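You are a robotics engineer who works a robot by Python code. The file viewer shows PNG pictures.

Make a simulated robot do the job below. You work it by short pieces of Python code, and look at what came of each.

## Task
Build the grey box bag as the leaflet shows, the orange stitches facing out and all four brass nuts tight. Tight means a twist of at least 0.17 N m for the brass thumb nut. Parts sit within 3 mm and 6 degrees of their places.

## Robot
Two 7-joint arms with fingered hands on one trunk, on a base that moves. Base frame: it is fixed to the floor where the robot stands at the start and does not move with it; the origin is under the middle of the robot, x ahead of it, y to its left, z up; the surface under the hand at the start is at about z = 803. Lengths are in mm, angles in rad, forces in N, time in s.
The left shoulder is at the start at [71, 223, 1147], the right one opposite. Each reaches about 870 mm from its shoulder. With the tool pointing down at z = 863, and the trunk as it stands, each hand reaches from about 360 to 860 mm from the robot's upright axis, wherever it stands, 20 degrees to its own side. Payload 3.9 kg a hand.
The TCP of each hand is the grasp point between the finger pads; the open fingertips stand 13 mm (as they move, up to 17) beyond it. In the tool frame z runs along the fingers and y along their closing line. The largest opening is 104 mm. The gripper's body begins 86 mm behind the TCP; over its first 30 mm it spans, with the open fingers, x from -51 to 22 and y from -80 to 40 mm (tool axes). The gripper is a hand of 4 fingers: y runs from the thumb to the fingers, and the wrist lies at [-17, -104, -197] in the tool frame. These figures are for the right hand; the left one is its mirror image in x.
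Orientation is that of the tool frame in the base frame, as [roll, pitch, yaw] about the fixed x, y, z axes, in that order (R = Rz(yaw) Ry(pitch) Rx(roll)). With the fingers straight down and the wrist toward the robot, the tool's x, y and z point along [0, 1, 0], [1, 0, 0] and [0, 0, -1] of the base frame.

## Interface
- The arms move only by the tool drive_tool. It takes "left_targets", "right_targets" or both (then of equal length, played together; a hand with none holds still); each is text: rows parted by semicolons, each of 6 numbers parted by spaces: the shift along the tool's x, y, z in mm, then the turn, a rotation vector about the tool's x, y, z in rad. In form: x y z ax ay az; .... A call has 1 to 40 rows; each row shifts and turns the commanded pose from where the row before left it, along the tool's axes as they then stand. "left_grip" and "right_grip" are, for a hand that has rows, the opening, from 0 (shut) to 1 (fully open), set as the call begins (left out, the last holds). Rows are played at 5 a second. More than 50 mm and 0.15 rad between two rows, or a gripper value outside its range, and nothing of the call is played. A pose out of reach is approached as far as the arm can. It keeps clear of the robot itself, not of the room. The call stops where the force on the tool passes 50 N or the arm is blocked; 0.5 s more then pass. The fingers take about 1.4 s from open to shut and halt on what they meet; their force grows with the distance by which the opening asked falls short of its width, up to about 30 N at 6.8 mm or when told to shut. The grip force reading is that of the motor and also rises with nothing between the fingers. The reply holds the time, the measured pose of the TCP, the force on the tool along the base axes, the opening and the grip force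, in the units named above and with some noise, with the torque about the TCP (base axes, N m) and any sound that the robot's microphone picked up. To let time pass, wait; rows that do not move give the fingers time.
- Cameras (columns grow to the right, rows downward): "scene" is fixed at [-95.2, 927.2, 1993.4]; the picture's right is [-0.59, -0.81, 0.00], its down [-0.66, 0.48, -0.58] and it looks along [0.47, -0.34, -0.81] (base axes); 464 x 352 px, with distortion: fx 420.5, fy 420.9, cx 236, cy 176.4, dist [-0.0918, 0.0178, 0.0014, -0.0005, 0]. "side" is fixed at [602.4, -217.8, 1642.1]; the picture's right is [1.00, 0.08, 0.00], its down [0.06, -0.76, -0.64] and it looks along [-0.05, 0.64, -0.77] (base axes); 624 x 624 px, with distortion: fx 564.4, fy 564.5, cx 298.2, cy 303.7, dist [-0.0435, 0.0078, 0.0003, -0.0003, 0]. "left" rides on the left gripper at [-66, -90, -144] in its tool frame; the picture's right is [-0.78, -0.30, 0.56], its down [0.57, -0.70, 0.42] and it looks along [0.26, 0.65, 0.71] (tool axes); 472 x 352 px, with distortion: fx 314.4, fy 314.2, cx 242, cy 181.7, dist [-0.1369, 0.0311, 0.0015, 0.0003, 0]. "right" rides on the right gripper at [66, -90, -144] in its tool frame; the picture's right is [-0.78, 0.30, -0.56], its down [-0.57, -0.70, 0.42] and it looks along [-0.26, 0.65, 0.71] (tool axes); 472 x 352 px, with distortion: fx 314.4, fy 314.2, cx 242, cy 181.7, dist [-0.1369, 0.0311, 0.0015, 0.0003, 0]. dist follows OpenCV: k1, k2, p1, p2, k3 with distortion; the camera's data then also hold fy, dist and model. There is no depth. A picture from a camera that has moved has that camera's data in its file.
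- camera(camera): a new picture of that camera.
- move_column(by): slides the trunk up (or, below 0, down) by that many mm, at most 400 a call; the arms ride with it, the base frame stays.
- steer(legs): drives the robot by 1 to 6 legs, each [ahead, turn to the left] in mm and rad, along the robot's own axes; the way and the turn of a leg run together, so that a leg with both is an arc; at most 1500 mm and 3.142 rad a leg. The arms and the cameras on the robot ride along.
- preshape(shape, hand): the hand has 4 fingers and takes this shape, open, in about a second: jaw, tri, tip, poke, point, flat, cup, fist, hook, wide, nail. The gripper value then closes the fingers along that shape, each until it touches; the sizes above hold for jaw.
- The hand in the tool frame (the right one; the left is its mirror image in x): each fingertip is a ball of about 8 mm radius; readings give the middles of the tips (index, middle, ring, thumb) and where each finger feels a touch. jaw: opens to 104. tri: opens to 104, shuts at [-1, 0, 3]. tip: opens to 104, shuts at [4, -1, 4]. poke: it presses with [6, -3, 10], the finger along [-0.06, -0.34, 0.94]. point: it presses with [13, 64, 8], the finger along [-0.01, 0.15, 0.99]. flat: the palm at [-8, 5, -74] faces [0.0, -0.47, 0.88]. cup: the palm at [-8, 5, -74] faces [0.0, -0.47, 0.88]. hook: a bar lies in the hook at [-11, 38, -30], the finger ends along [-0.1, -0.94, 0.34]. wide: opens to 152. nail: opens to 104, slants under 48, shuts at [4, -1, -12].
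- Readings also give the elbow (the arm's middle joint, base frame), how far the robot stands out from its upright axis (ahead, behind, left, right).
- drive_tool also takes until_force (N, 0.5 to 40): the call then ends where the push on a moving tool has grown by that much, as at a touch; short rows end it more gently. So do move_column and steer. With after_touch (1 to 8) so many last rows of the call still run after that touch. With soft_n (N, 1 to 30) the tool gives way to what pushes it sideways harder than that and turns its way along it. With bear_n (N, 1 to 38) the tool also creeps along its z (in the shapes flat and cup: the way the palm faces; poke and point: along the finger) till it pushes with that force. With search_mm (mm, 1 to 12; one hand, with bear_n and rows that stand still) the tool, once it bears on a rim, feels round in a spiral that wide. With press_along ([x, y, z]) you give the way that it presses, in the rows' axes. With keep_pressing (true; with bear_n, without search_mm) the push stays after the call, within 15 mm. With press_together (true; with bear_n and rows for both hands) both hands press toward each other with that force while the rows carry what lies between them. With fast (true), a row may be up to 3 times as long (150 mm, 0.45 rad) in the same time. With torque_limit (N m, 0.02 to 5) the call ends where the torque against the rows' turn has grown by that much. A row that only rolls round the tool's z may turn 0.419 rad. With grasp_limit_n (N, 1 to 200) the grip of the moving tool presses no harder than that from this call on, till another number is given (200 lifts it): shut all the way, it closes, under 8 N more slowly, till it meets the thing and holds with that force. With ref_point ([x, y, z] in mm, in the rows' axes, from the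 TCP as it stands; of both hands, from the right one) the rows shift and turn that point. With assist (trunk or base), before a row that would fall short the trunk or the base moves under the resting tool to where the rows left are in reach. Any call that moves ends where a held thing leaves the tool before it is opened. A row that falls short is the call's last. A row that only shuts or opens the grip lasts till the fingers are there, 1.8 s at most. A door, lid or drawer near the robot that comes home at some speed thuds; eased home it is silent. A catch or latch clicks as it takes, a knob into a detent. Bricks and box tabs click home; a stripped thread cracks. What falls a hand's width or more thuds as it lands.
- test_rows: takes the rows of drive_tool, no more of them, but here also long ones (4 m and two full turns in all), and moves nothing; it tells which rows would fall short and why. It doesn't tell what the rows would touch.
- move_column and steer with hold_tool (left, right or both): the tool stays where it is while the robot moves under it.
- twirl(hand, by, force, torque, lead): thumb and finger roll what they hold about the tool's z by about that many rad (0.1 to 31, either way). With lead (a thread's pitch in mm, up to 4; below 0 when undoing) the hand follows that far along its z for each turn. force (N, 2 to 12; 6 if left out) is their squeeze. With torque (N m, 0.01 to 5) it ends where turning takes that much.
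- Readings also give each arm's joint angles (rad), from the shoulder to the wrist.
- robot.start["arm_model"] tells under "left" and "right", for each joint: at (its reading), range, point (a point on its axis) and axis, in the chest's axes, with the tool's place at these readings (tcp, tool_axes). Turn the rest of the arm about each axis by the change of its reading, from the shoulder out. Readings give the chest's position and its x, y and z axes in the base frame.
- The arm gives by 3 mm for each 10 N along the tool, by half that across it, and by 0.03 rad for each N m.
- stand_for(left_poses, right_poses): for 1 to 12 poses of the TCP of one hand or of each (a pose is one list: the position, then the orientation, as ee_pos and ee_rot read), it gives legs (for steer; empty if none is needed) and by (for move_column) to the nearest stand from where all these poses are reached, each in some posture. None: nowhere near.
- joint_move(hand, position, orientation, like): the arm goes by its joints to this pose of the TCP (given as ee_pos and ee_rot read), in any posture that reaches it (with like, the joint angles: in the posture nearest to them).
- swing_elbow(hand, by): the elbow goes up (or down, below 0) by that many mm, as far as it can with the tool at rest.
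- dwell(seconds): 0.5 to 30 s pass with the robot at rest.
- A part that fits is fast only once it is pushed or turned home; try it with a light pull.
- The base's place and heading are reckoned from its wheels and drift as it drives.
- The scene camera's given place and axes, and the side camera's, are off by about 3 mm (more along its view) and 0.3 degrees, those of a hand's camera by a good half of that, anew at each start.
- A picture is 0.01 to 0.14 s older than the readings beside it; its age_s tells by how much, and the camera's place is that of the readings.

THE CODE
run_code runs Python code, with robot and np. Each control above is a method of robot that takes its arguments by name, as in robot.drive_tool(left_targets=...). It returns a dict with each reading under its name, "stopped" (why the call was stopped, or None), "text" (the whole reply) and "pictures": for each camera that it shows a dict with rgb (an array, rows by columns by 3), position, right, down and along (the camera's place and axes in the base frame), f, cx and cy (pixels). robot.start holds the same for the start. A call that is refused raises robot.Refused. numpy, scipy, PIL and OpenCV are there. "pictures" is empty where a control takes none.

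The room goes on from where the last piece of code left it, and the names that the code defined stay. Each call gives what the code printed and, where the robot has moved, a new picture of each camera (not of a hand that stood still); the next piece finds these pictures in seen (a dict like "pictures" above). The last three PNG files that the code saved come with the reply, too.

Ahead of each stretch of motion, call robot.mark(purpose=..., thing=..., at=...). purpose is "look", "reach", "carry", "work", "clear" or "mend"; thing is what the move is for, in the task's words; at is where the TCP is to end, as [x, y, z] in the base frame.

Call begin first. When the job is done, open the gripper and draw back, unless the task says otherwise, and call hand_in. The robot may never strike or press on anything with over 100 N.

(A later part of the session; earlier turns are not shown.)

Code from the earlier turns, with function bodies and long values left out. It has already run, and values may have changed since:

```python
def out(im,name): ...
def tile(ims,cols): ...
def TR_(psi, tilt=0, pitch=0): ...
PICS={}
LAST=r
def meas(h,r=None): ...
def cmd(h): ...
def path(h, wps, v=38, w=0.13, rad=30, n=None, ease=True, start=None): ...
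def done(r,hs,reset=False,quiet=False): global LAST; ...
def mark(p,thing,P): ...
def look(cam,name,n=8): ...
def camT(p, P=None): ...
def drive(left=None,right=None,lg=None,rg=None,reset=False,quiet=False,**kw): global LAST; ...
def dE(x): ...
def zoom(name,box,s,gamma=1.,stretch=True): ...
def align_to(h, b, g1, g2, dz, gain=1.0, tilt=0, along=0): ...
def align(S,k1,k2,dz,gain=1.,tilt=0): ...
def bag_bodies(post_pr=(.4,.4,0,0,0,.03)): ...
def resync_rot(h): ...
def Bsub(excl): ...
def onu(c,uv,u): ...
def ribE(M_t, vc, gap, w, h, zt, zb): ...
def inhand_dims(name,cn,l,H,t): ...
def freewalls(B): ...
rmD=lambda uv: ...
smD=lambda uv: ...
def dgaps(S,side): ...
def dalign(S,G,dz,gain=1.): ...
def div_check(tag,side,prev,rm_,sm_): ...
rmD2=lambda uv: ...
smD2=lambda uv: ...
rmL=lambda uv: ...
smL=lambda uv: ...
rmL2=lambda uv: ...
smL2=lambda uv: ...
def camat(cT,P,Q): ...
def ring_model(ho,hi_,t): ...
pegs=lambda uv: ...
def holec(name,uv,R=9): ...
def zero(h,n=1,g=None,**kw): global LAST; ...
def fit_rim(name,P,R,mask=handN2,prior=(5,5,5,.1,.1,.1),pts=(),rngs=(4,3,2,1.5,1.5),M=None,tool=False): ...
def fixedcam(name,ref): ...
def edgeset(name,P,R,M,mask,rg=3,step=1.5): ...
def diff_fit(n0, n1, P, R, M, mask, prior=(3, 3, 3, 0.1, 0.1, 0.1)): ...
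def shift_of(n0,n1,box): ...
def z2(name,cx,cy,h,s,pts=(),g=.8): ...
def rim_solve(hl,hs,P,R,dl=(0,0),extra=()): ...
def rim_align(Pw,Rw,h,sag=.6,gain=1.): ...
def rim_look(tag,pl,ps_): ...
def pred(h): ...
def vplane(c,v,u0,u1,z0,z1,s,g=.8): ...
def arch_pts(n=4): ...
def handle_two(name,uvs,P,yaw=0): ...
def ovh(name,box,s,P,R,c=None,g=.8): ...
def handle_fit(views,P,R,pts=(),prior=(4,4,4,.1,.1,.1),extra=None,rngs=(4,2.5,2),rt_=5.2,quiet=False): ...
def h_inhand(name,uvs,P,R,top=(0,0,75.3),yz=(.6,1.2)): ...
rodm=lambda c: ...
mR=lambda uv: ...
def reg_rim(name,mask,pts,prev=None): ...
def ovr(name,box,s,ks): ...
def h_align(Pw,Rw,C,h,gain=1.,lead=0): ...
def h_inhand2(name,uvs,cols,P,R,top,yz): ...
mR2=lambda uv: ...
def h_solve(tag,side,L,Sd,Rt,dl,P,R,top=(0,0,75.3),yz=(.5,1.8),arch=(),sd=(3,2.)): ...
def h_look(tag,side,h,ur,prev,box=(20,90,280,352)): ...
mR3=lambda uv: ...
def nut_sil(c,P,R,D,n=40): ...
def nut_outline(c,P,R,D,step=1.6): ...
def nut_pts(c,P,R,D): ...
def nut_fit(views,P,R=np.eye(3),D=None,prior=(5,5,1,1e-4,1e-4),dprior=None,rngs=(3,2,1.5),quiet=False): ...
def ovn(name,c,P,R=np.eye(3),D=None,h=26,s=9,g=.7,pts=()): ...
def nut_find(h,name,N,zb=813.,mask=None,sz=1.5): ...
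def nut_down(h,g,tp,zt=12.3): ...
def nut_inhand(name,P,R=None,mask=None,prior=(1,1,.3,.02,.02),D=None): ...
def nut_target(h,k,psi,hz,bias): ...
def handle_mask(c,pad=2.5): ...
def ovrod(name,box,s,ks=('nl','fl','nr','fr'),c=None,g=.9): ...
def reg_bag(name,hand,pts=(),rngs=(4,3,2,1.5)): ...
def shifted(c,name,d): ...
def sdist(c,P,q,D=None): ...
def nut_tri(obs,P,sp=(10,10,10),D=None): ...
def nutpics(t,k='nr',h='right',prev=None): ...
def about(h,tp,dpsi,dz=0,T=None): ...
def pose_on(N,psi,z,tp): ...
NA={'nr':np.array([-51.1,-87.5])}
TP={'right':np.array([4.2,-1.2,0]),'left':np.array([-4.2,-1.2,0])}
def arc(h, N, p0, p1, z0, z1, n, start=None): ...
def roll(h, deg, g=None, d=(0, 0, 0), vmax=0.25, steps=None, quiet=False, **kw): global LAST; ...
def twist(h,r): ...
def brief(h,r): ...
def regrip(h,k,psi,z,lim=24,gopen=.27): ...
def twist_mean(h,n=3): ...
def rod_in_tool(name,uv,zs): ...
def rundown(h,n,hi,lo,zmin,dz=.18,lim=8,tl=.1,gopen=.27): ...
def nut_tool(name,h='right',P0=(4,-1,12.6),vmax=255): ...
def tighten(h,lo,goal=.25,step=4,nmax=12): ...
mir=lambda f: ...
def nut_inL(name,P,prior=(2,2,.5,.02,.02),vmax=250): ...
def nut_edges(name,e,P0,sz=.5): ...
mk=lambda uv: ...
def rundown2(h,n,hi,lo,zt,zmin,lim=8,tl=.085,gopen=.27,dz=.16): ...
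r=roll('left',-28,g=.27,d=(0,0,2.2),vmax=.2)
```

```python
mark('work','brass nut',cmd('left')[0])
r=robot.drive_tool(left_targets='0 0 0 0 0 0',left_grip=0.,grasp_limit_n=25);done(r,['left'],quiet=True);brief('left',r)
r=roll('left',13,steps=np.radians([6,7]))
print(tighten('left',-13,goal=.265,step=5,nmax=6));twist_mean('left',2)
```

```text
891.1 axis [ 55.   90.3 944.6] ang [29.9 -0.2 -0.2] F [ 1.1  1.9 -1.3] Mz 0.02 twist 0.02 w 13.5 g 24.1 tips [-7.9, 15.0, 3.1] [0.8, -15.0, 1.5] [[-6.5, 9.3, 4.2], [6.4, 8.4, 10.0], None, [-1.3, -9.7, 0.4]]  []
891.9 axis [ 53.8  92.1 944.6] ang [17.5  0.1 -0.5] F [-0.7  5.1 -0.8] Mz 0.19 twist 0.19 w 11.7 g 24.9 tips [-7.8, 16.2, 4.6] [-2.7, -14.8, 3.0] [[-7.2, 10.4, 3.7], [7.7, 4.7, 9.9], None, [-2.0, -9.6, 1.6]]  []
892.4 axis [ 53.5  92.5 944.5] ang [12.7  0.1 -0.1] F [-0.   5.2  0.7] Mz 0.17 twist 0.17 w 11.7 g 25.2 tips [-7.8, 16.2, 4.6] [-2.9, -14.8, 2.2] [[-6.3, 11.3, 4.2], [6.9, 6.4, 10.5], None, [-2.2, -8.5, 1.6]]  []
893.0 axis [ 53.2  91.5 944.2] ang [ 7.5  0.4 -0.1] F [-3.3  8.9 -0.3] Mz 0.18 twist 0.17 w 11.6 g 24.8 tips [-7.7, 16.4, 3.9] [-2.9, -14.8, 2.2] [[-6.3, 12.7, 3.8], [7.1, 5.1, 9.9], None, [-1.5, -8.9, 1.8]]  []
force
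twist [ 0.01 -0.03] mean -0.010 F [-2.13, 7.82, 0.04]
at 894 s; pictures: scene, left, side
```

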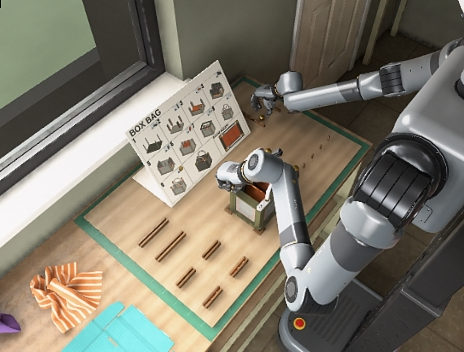

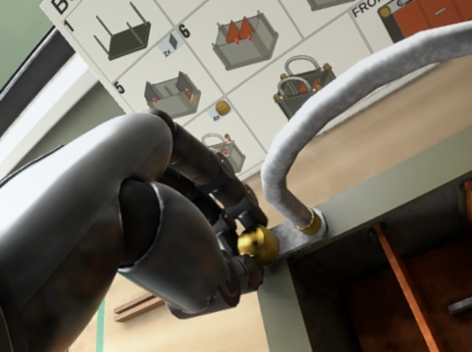

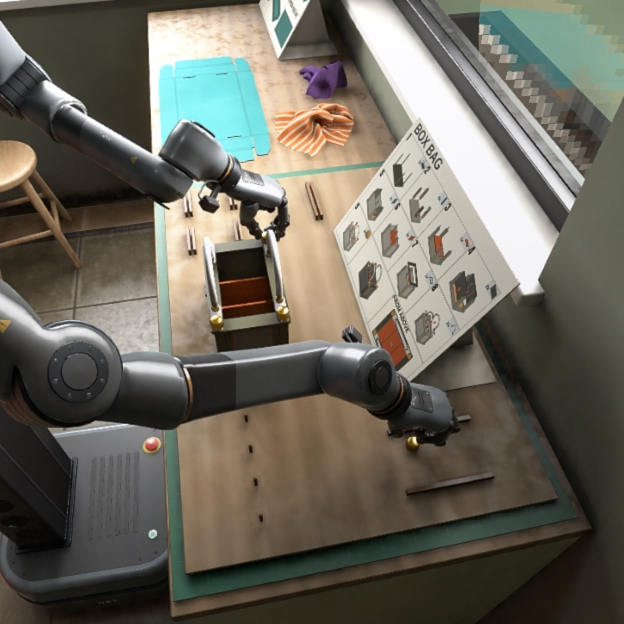

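```python
mark('mend','brass nut',cmd('left')[0]+[0,-1,1])
r=roll('left',-26,g=.27,d=(-1.3,0,-.9),vmax=.2)
look('left','left160');look('side','side160')
out(tile([z2('left159',256,244,48,8),z2('left160',256,244,48,8)],2),'a.png');print(cmd('left')[0],r['left_fingertips'])
out(tile([zoom('side150',(195,220,305,345),6,.7),zoom('side160',(195,220,305,345),6,.7)],2),'b.png')
```

```text
897.1 axis [ 55.7  86.4 946.3] ang [33.  -0.4  0. ] F [ 0.3 -0.2 -0.2] Mz 0.00 twist 0.00 w 30.2 g 0.2 tips [-8.5, 21.7, 3.9] [0.6, -23.4, 3.1] None  []
[ 52.54  83.35 946.92] [[-8.5, 21.7, 3.9], [10.9, 22.1, 4.0], [30.3, -6.2, -54.3], [0.6, -23.4, 3.1]]
at 897 s; pictures: scene, left, side, a.png, b.png
```

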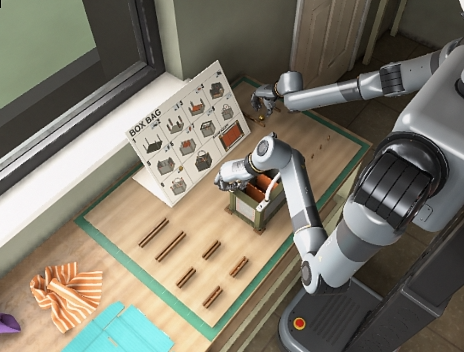

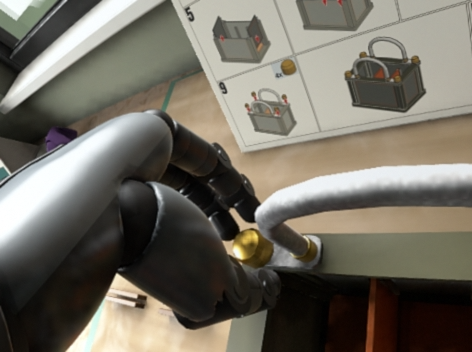

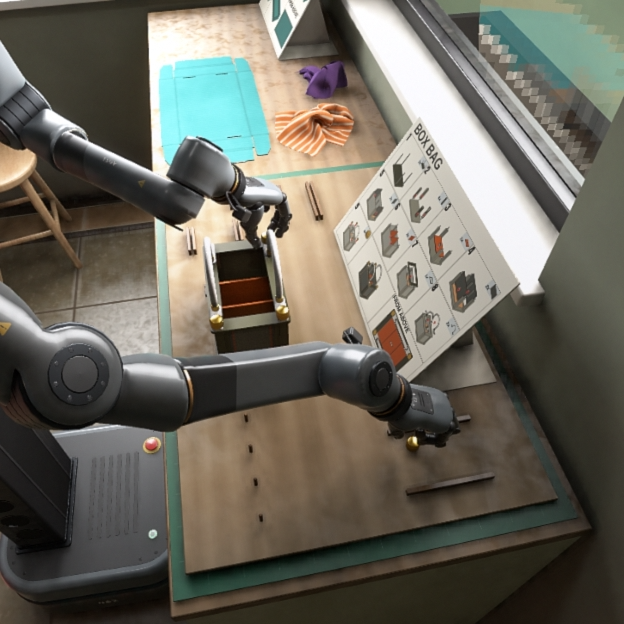

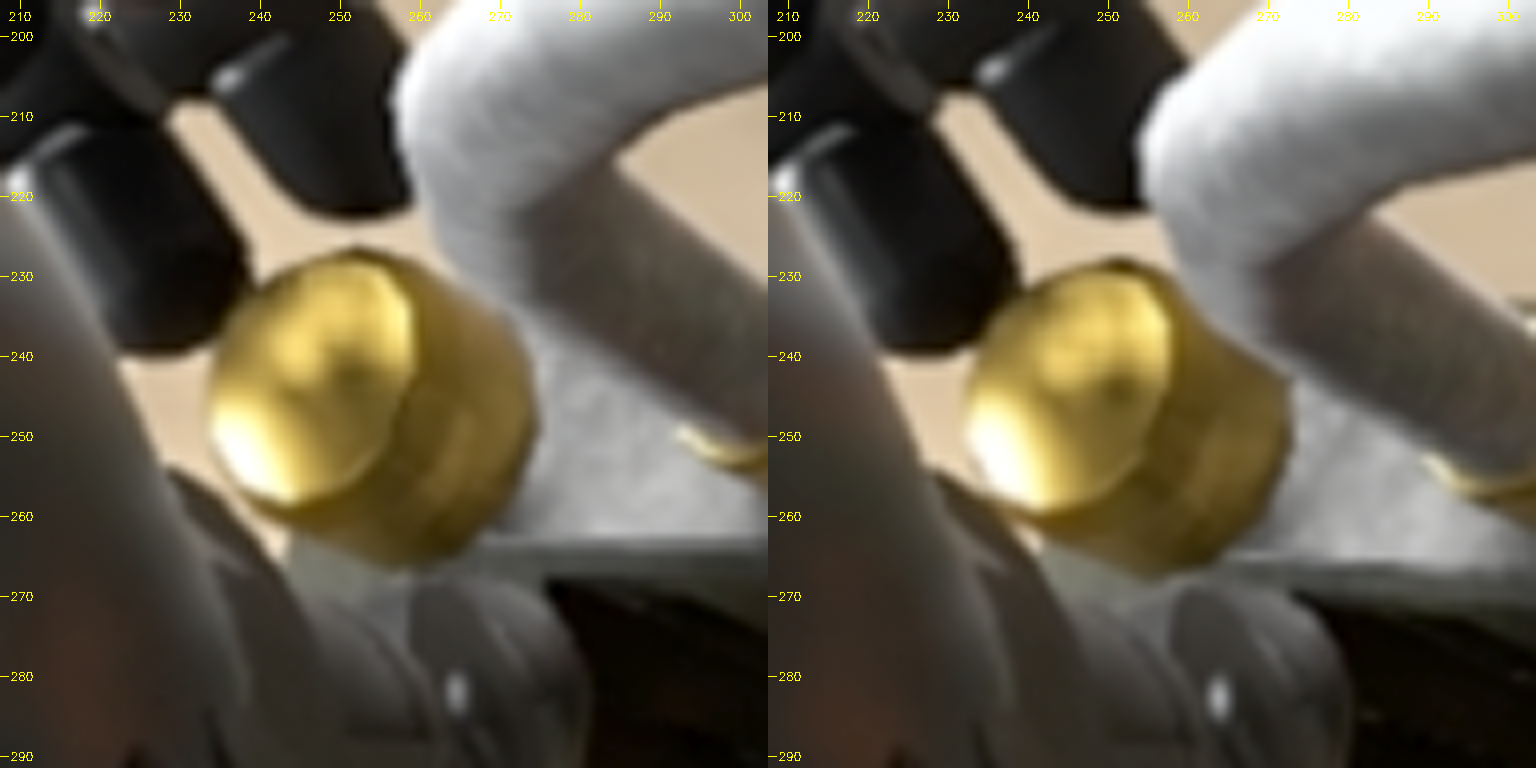

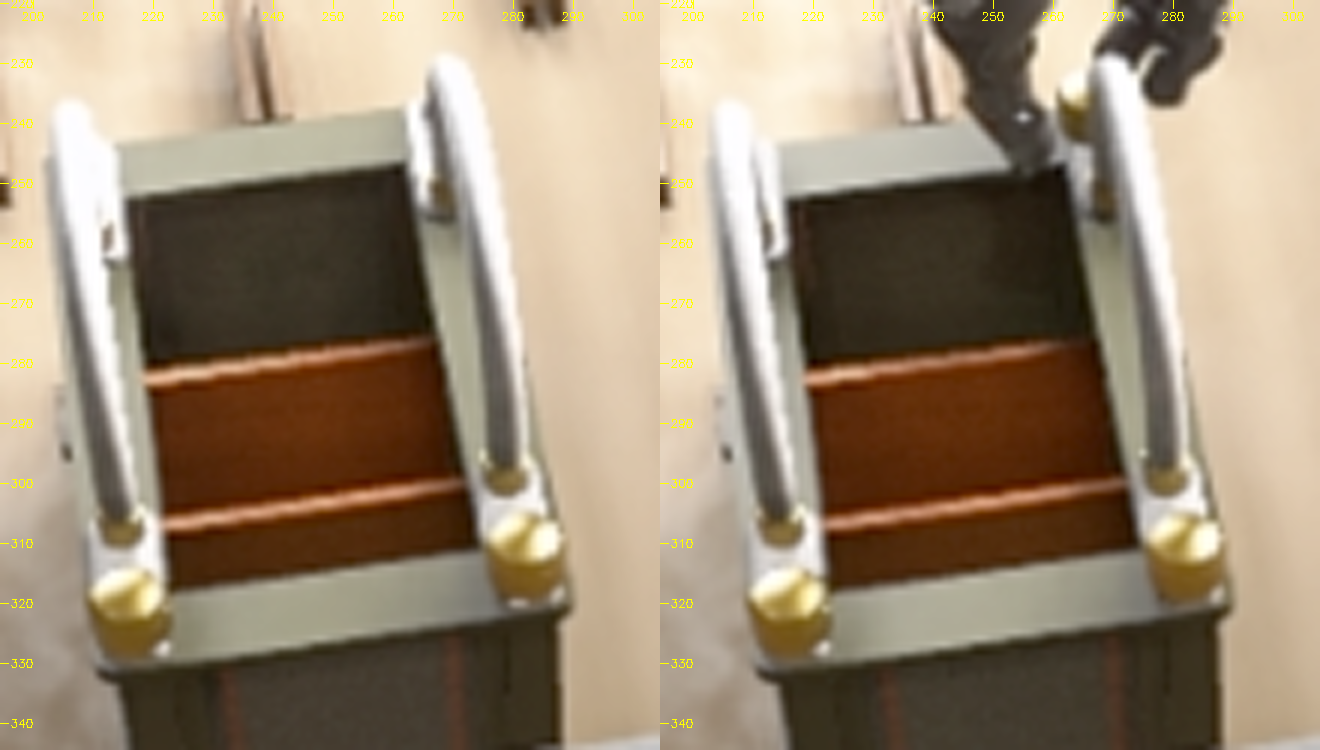

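```python
P,Q=cmd('left');mark('work','brass nut',P);T=(P+Q@[-1.,0,-.2],Q)
r=drive(left=[T]*5,lg=0,grasp_limit_n=30,quiet=True);brief('left',r);print(r['left_fingertips'])
TP['left']=np.array([1.5,.6,0])
r=roll('left',12,steps=np.radians([6,6]));print(r['left_fingertips'])
print(tighten('left',-13,goal=.26,step=6,nmax=5));print(LAST['left_fingertips'])
```

```text
898.5 axis [ 54.7  85.7 946.3] ang [32.9 -0.4 -0.1] F [0.5 1.  0.1] Mz -0.01 twist -0.01 w 13.8 g 20.3 tips [-8.6, 14.8, 3.4] [0.0, -15.2, 1.6] [[-5.2, 10.9, 4.0], [6.8, 13.0, 12.4], None, [-0.4, -9.3, 1.5]]  []
[[-8.6, 14.8, 3.4], [10.9, 14.7, 4.2], [29.6, -6.9, -57.9], [0.0, -15.2, 1.6]]
899.4 axis [ 54.3  90.8 944.8] ang [21.2  0.1 -0.5] F [-1.1  3.8 -0.4] Mz 0.18 twist 0.18 w 12.3 g 30.4 tips [-8.6, 14.8, 3.4] [-1.7, -13.7, 2.7] [[-5.1, 10.8, 3.9], [7.3, 11.3, 11.8], None, [-0.9, -10.2, 0.9]]  []
[[-8.6, 14.8, 3.4], [10.9, 14.0, 4.4], [30.4, -4.6, -64.1], [-1.7, -13.7, 2.7]]
900.0 axis [ 54.6  90.1 946.2] ang [15.5  0.2 -0.7] F [-0.8  5.3 -0.3] Mz 0.22 twist 0.22 w 11.5 g 30.7 tips [-8.6, 14.8, 3.4] [-3.5, -14.3, 3.0] [[-5.0, 11.6, 3.7], [7.0, 9.8, 12.0], None, [-1.5, -9.0, 1.0]]  []
900.7 axis [ 53.9  90.6 945.6] ang [ 9.4  0.5 -0.5] F [-1.1  7.2 -0.2] Mz 0.24 twist 0.24 w 11.4 g 29.8 tips [-7.4, 16.5, 4.1] [-2.4, -13.9, 2.4] [[-6.3, 12.1, 4.2], [6.5, 9.5, 12.7], None, [-0.9, -9.5, 1.6]]  []
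force
[[-7.4, 16.5, 4.1], [11.2, 13.6, 4.2], [30.4, -4.6, -64.1], [-2.4, -13.9, 2.4]]
at 901 s; pictures: scene, left, side
```

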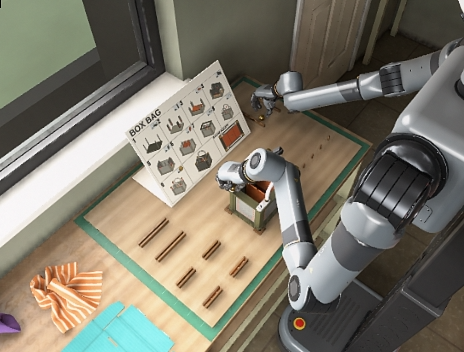

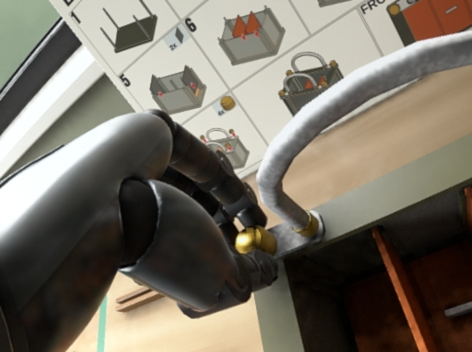

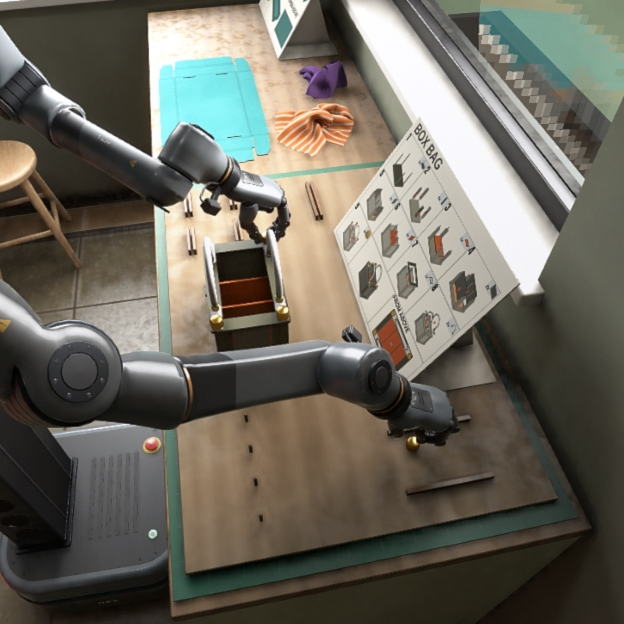

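```python
P,Q=cmd('left');Nc=P+Q@np.array([2.5,.6,0]);print(Nc)
TP['left']=np.array([-3.8,-1.,0]);NA['fl']=np.array([53.0,86.0])
T=pose_on(NA['fl'],14,968,TP['left']);mark('mend','brass nut',T[0])
r=drive(left=[(P,Q)]+path('left',[(P+[0,1.5,6],Q),T],v=8,rad=4),lg=.28,quiet=True);brief('left',r)
r=robot.preshape(shape='tip',hand='left');done(r,['left'],quiet=True);print(r['left_fingertips'])
look('left','left161')
g=nut_fit([(camT(PICS['left161']),None,1)],np.array([-3.8,-1,meas('left')[0][2]-937.2]),np.diag([1.,-1,-1]),prior=(3,3,1,1e-3,1e-3),rngs=(5,4,3,2,1.5))
out(ovn('left161',camT(PICS['left161']),*g[:2],h=60,s=8),'a.png');print(meas('left')[0]+meas('left')[1]@g[0])
```

```text
[ 52.62  85.08 947.12]
903.8 axis [ 54.3  89.1 967.1] ang [14.  -0.3 -0.1] F [-0.2  0.6 -0.8] Mz 0.02 twist 0.02 w 29.5 g 0.0 tips [-9.3, 22.9, 3.8] [0.7, -24.0, 3.0] None  []
[[-11.4, 52.3, 4.8], [11.0, -4.0, -44.2], [29.6, -6.2, -53.9], [-0.1, -59.0, 0.8]]
nut [-6.07 -3.33 30.64] tilt [-0.  0.] D [10.45 10.    9.1  14.7 ] med [np.float64(0.26)] sd [0.3  0.41 0.8  0.06 0.06]
[ 52.72  86.1  936.29]
at 905 s; pictures: scene, left, side, a.png
```

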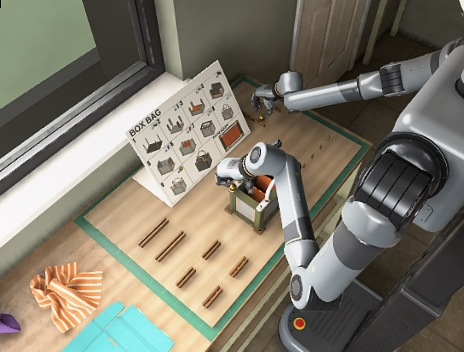

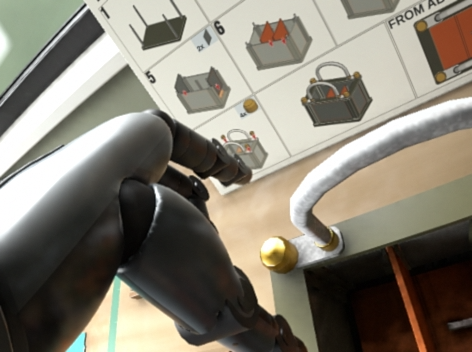

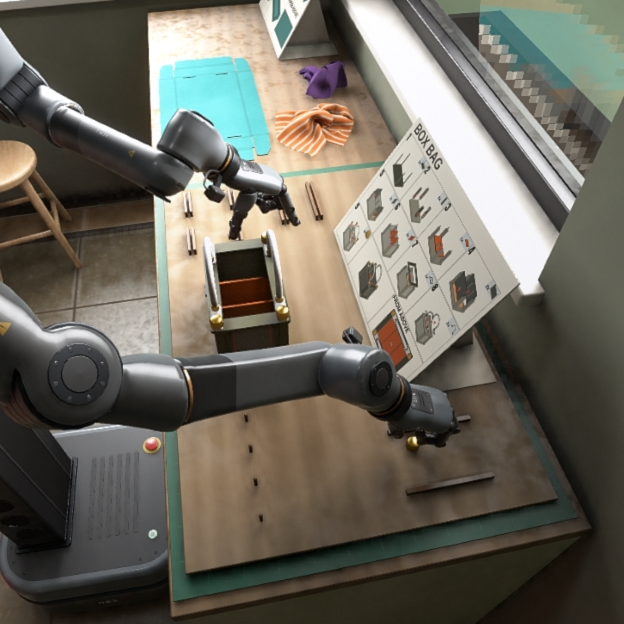

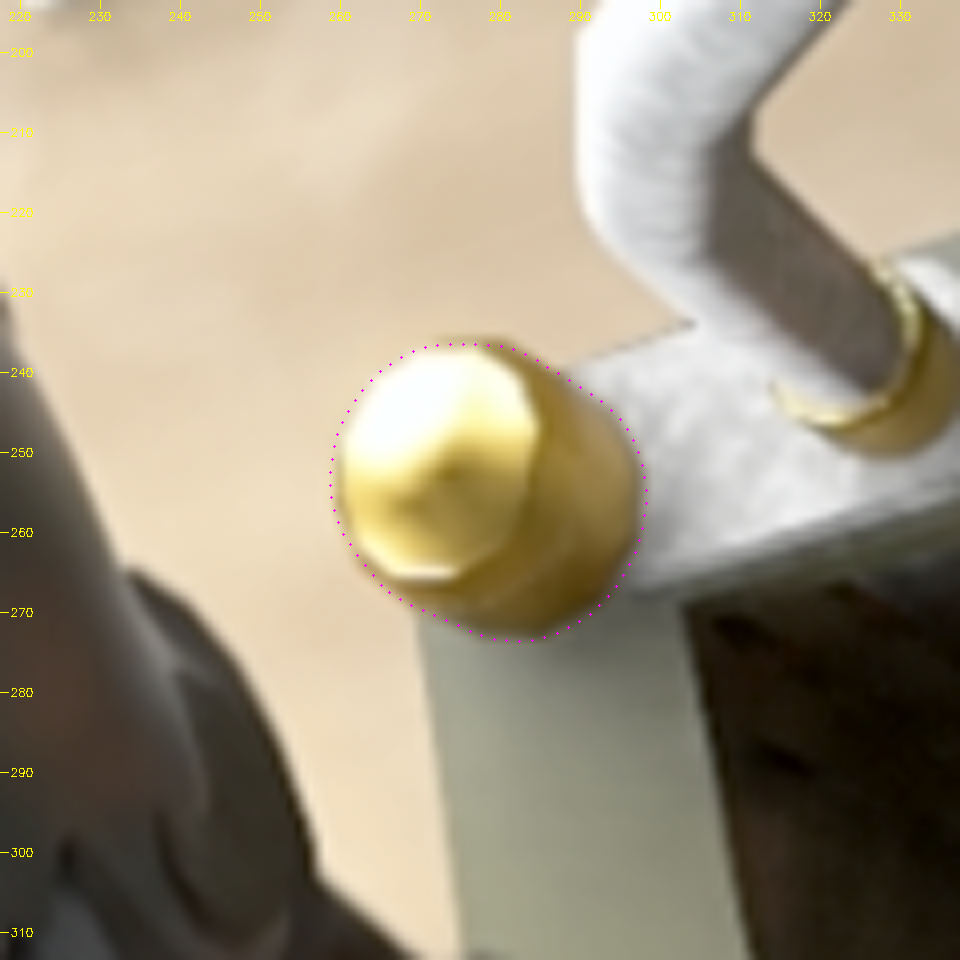

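```python
P,Q=cmd('left');Nc=P+Q@np.array([-5.4,-2.3,0]);TP['left']=np.array([-3.5,-1.2,0])
T=pose_on(Nc,28,947.5,TP['left']);mark('mend','brass nut',T[0])
ps=path('left',[(T[0]+[0,0,13],TR_(25)),T],v=4.5,w=.08,rad=3)
r=drive(left=ps,lg=.28,until_force=2.5,quiet=True);brief('left',r)
assert not r['stopped']
look('left','left162')
g=nut_fit([(camT(PICS['left162']),lambda uv:(uv[:,1]<262)&((uv[:,0]<258)|(uv[:,1]>243)),1)],np.array([-4.2,-2.2,meas('left')[0][2]-936.5]),np.diag([1.,-1,-1]),prior=(3,3,.3,1e-3,1e-3),rngs=(4,3,2,1.5))
out(ovn('left162',camT(PICS['left162']),*g[:2],h=48,s=8),'a.png')
```

```text
907.3 axis [ 54.1  85.7 945.6] ang [27.8 -0.3  0. ] F [-1.1  0.5 -0.6] Mz 0.04 twist 0.04 w 29.8 g 0.0 tips [-8.6, 21.9, 4.4] [0.2, -23.6, 2.8] None  []
nut [-4.4  -2.23  9.18] tilt [-0. -0.] D [10.45 10.    9.1  14.7 ] med [np.float64(0.48)] sd [0.22 0.26 0.29 0.06 0.06]
at 907 s; pictures: scene, left, side, a.png
```

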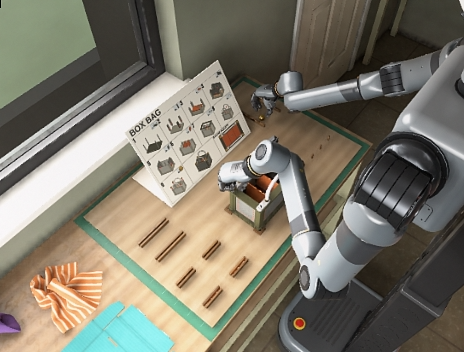

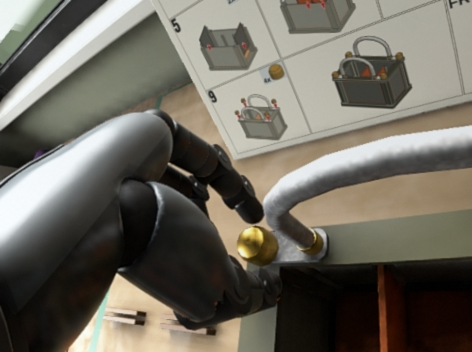

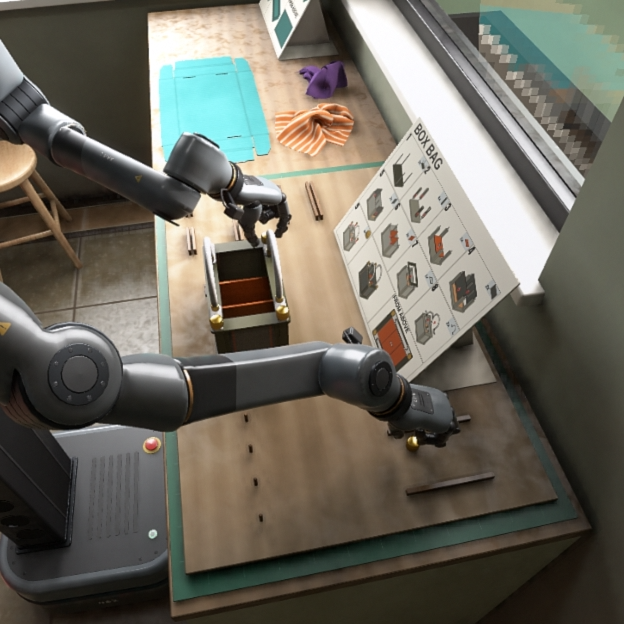

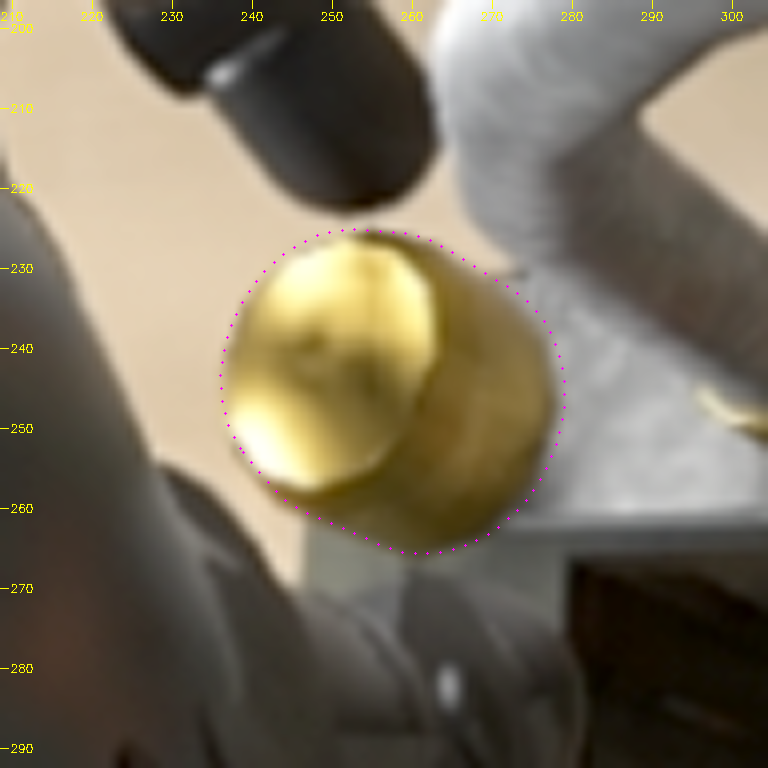

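```python
mark('work','brass nut',cmd('left')[0])
r=robot.drive_tool(left_targets='0 0 0 0 0 0',left_grip=0.,grasp_limit_n=27);done(r,['left'],quiet=True);brief('left',r)
def clean(h,r):return all(t is None or t[2]<6.3 for t in r.get(h+'_touch',[]))
if clean('left',r):
    r=roll('left',10,steps=np.radians([5,5]))
    print(tighten('left',-14,goal=.255,step=5,nmax=6))
```

```text
909.1 axis [ 54.5  87.2 944.9] ang [28.2 -0.2 -0.1] F [ 0.8  0.2 -1.3] Mz 0.15 twist 0.15 w 15.6 g 27.1 tips [-8.2, 14.8, 4.2] [2.1, -15.0, 1.9] [[-6.5, 10.7, 2.7], None, None, [0.1, -10.2, 0.5]]  []
910.0 axis [ 53.9  86.4 946.7] ang [18.3 -0.1 -0. ] F [ 1.3  1.5 -1.1] Mz 0.18 twist 0.18 w 15.2 g 27.1 tips [-8.2, 14.8, 4.2] [-0.9, -15.0, 2.1] [[-6.8, 10.7, 3.8], None, None, [-2.2, -10.4, 0.5]]  []
910.6 axis [ 52.6  83.5 946.2] ang [13.2 -0.2 -0.1] F [ 0.3 -2.8 -3.3] Mz 0.08 twist 0.08 w 14.1 g 27.0 tips [-8.2, 12.2, 3.0] [1.1, -13.4, 2.7] [[-5.3, 9.2, 3.1], None, None, [1.5, -8.9, -0.3]]  []
911.2 axis [ 53.8  83.1 945.4] ang [ 8.2 -0.4 -0. ] F [-0.7 -4.8 -4. ] Mz 0.11 twist 0.11 w 14.0 g 27.2 tips [-8.2, 12.2, 3.0] [0.1, -13.9, 1.3] [[-4.4, 9.2, 3.2], None, None, [1.3, -9.0, 1.2]]  []
911.9 axis [ 53.4  83.4 945.8] ang [ 3.1 -0.2 -0.3] F [-1.6 -4.5 -2.9] Mz 0.10 twist 0.10 w 14.0 g 26.9 tips [-8.2, 12.2, 3.0] [0.4, -14.9, 2.2] [[-6.4, 9.1, 3.8], None, None, [0.5, -10.0, 1.0]]  []
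912.5 axis [ 51.   81.5 950.2] ang [-2.2 -0.5 -0.4] F [-4.5 -4.   1.1] Mz -0.01 twist 0.00 w 12.2 g 22.4 tips [-7.4, -1.9, -1.9] [0.9, -5.7, -1.1] None  []
drift
at 913 s; pictures: scene, left, side
```

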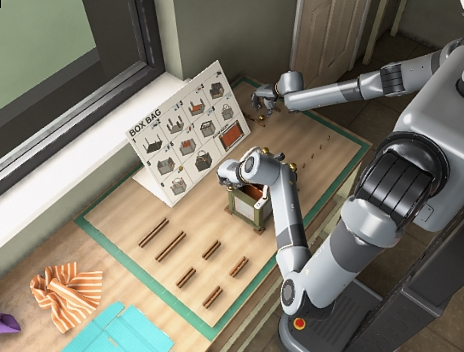

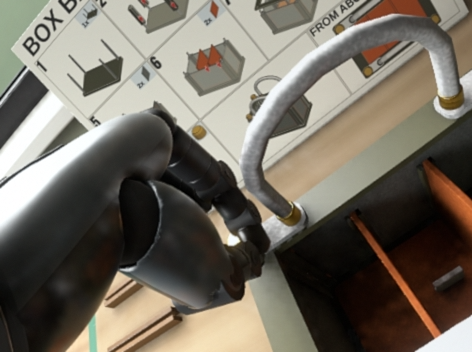

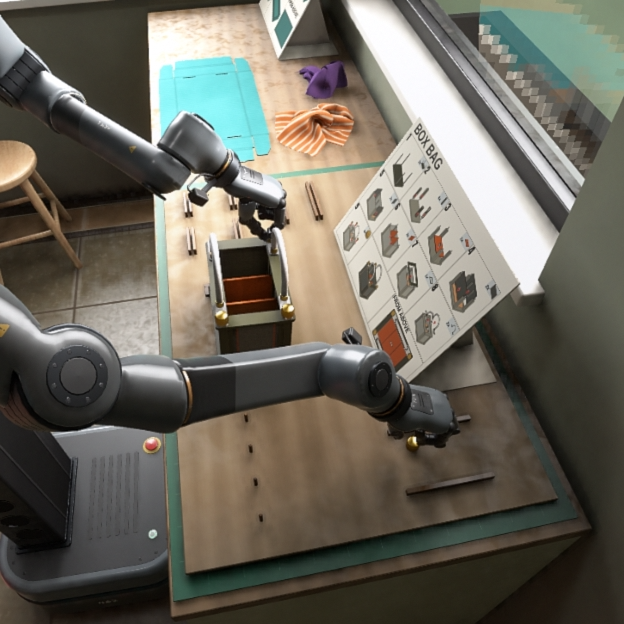

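```python
look('left','left163');look('side','side163');look('scene','scene163')
out(tile([zoom('side160',(190,205,315,350),6,.7),zoom('side163',(190,205,315,350),6,.7)],2),'b.png')
out(tile([z2('left163',256,244,70,6),zoom('scene163',(205,135,315,245),7,.8)],2),'a.png')
r=robot.dwell(seconds=.5);done(r,['left'],quiet=True);brief('left',r);print(r['left_mean force'],r['left_fingertips'],cmd('left')[0],meas('left')[0])
```

```text
913.1 axis [ 52.8  81.9 953.2] ang [-2.4 -0.5 -0.5] F [-4.3 -4.4  5.3] Mz -0.02 twist -0.01 w 3.5 g 6.9 tips [-7.4, -1.4, 1.0] [0.1, -13.9, 3.0] [[-3.5, 3.7, 4.8], None, None, None]  []
[-4.42, -5.0, 5.85] [[-7.4, -1.4, 1.0], [11.1, -2.9, -45.9], [29.8, -7.7, -53.9], [0.1, -13.9, 3.0]] [ 53.45  87.59 947.5 ] [ 54.12  85.37 953.2 ]
at 913 s; pictures: scene, left, side, b.png, a.png
```

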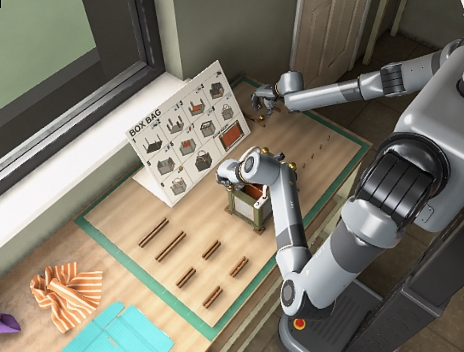

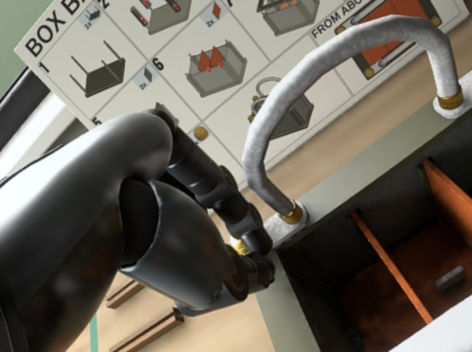

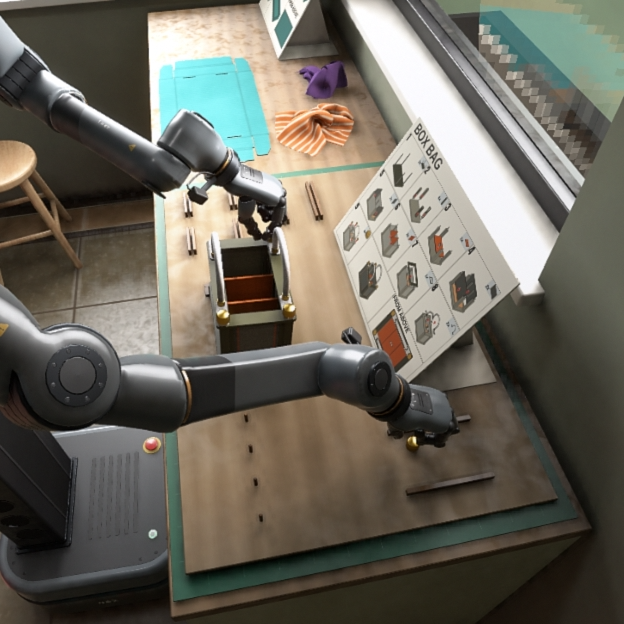

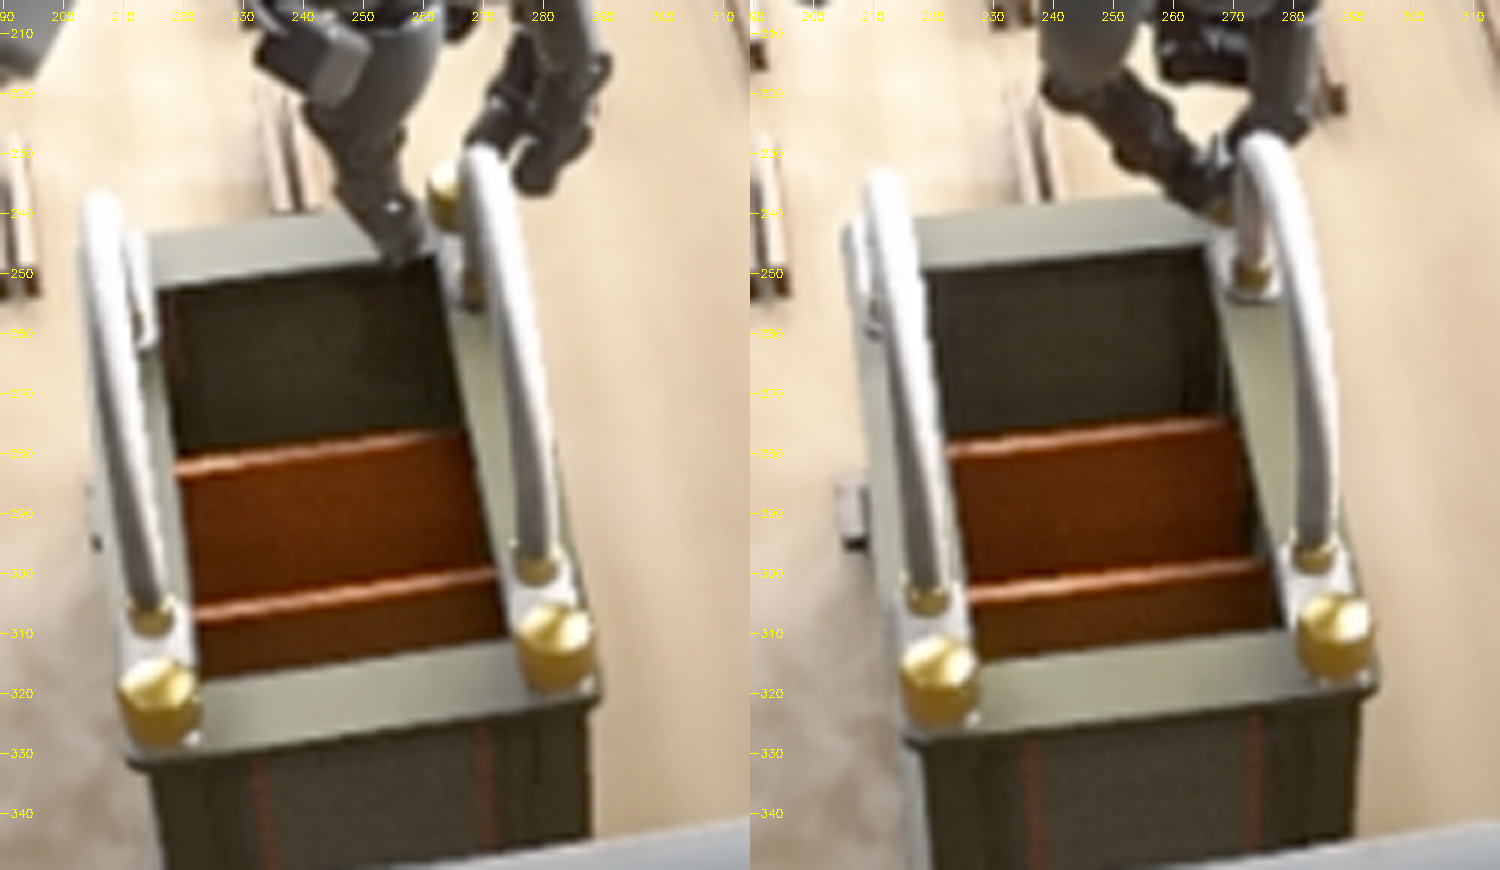

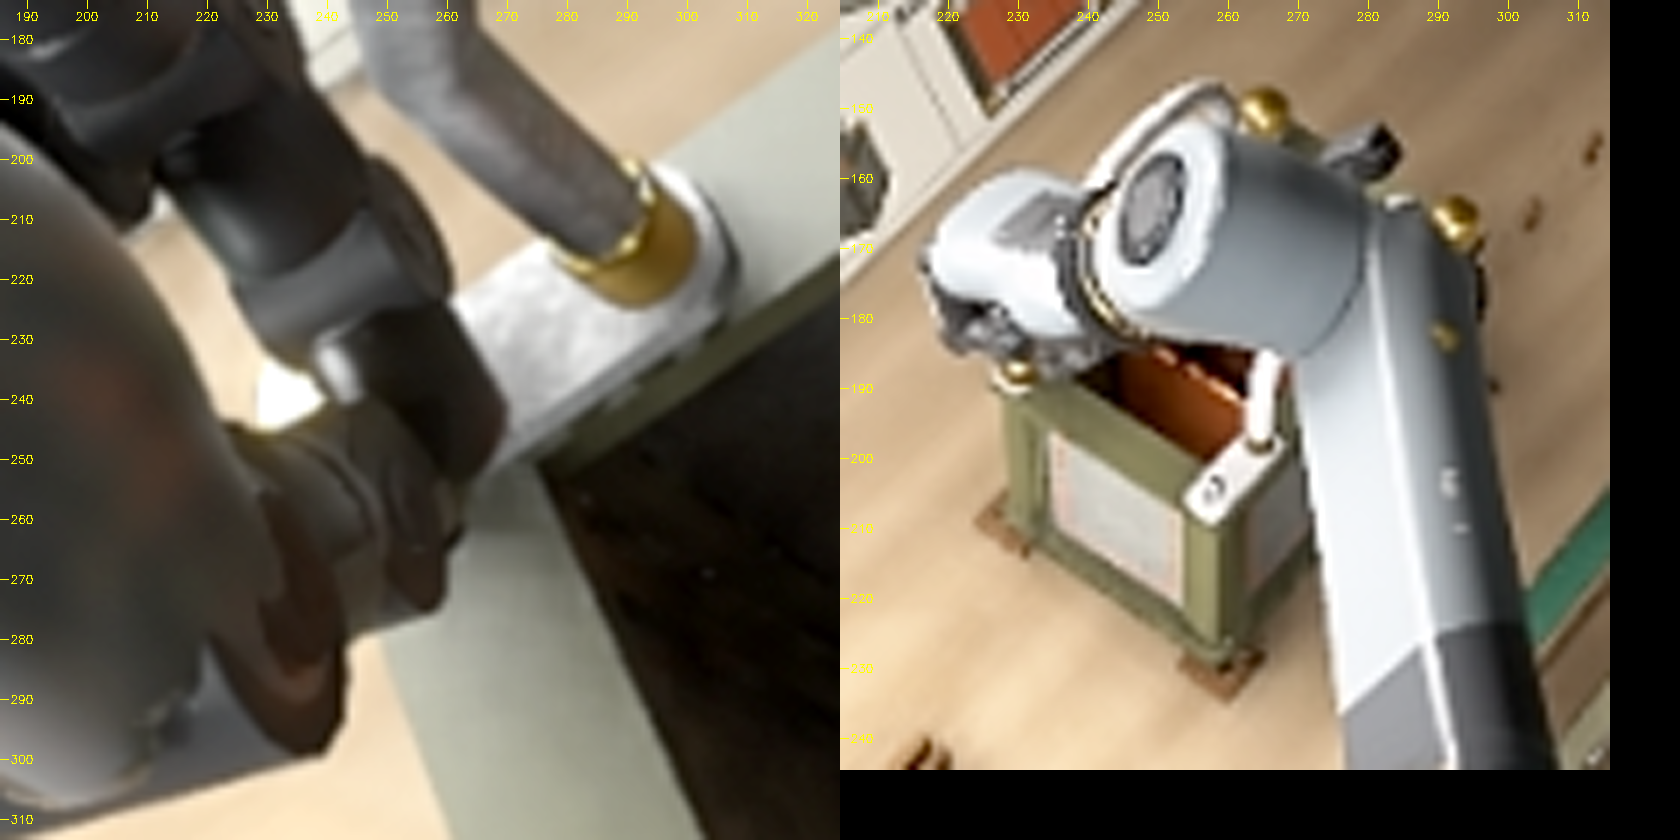

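```python
P,Q=cmd('left');mark('mend','box bag',P+[-12,-2,9])
ps=[(P+np.array([-12,-2.5,7])*s,Q) for s in np.linspace(.08,1,10)]
r=drive(left=ps,quiet=True);brief('left',r);print(r['left_fingertips'])
look('left','left164');look('side','side164');look('scene','scene164')
out(tile([zoom('side160',(190,205,315,350),6,.7),zoom('side164',(190,205,315,350),6,.7)],2),'b.png')
out(tile([z2('left164',256,244,70,6),zoom('scene164',(205,135,315,245),7,.8)],2),'a.png')
```

```text
913.9 axis [ 51.3  84.  953.3] ang [-2.5 -0.7 -0.6] F [-4.3  1.2  2.5] Mz 0.00 twist 0.02 w 0.7 g 13.8 tips [-5.9, -12.5, -5.3] [5.6, 2.0, -2.2] None stopped in row 1 (left hand): the held thing left the tool; the commanded pose is now the measured one []
[[-5.9, -12.5, -5.3], [11.5, -2.9, -51.1], [30.5, -7.4, -59.4], [5.6, 2.0, -2.2]]
at 914 s; pictures: scene, side, b.png, a.png
```

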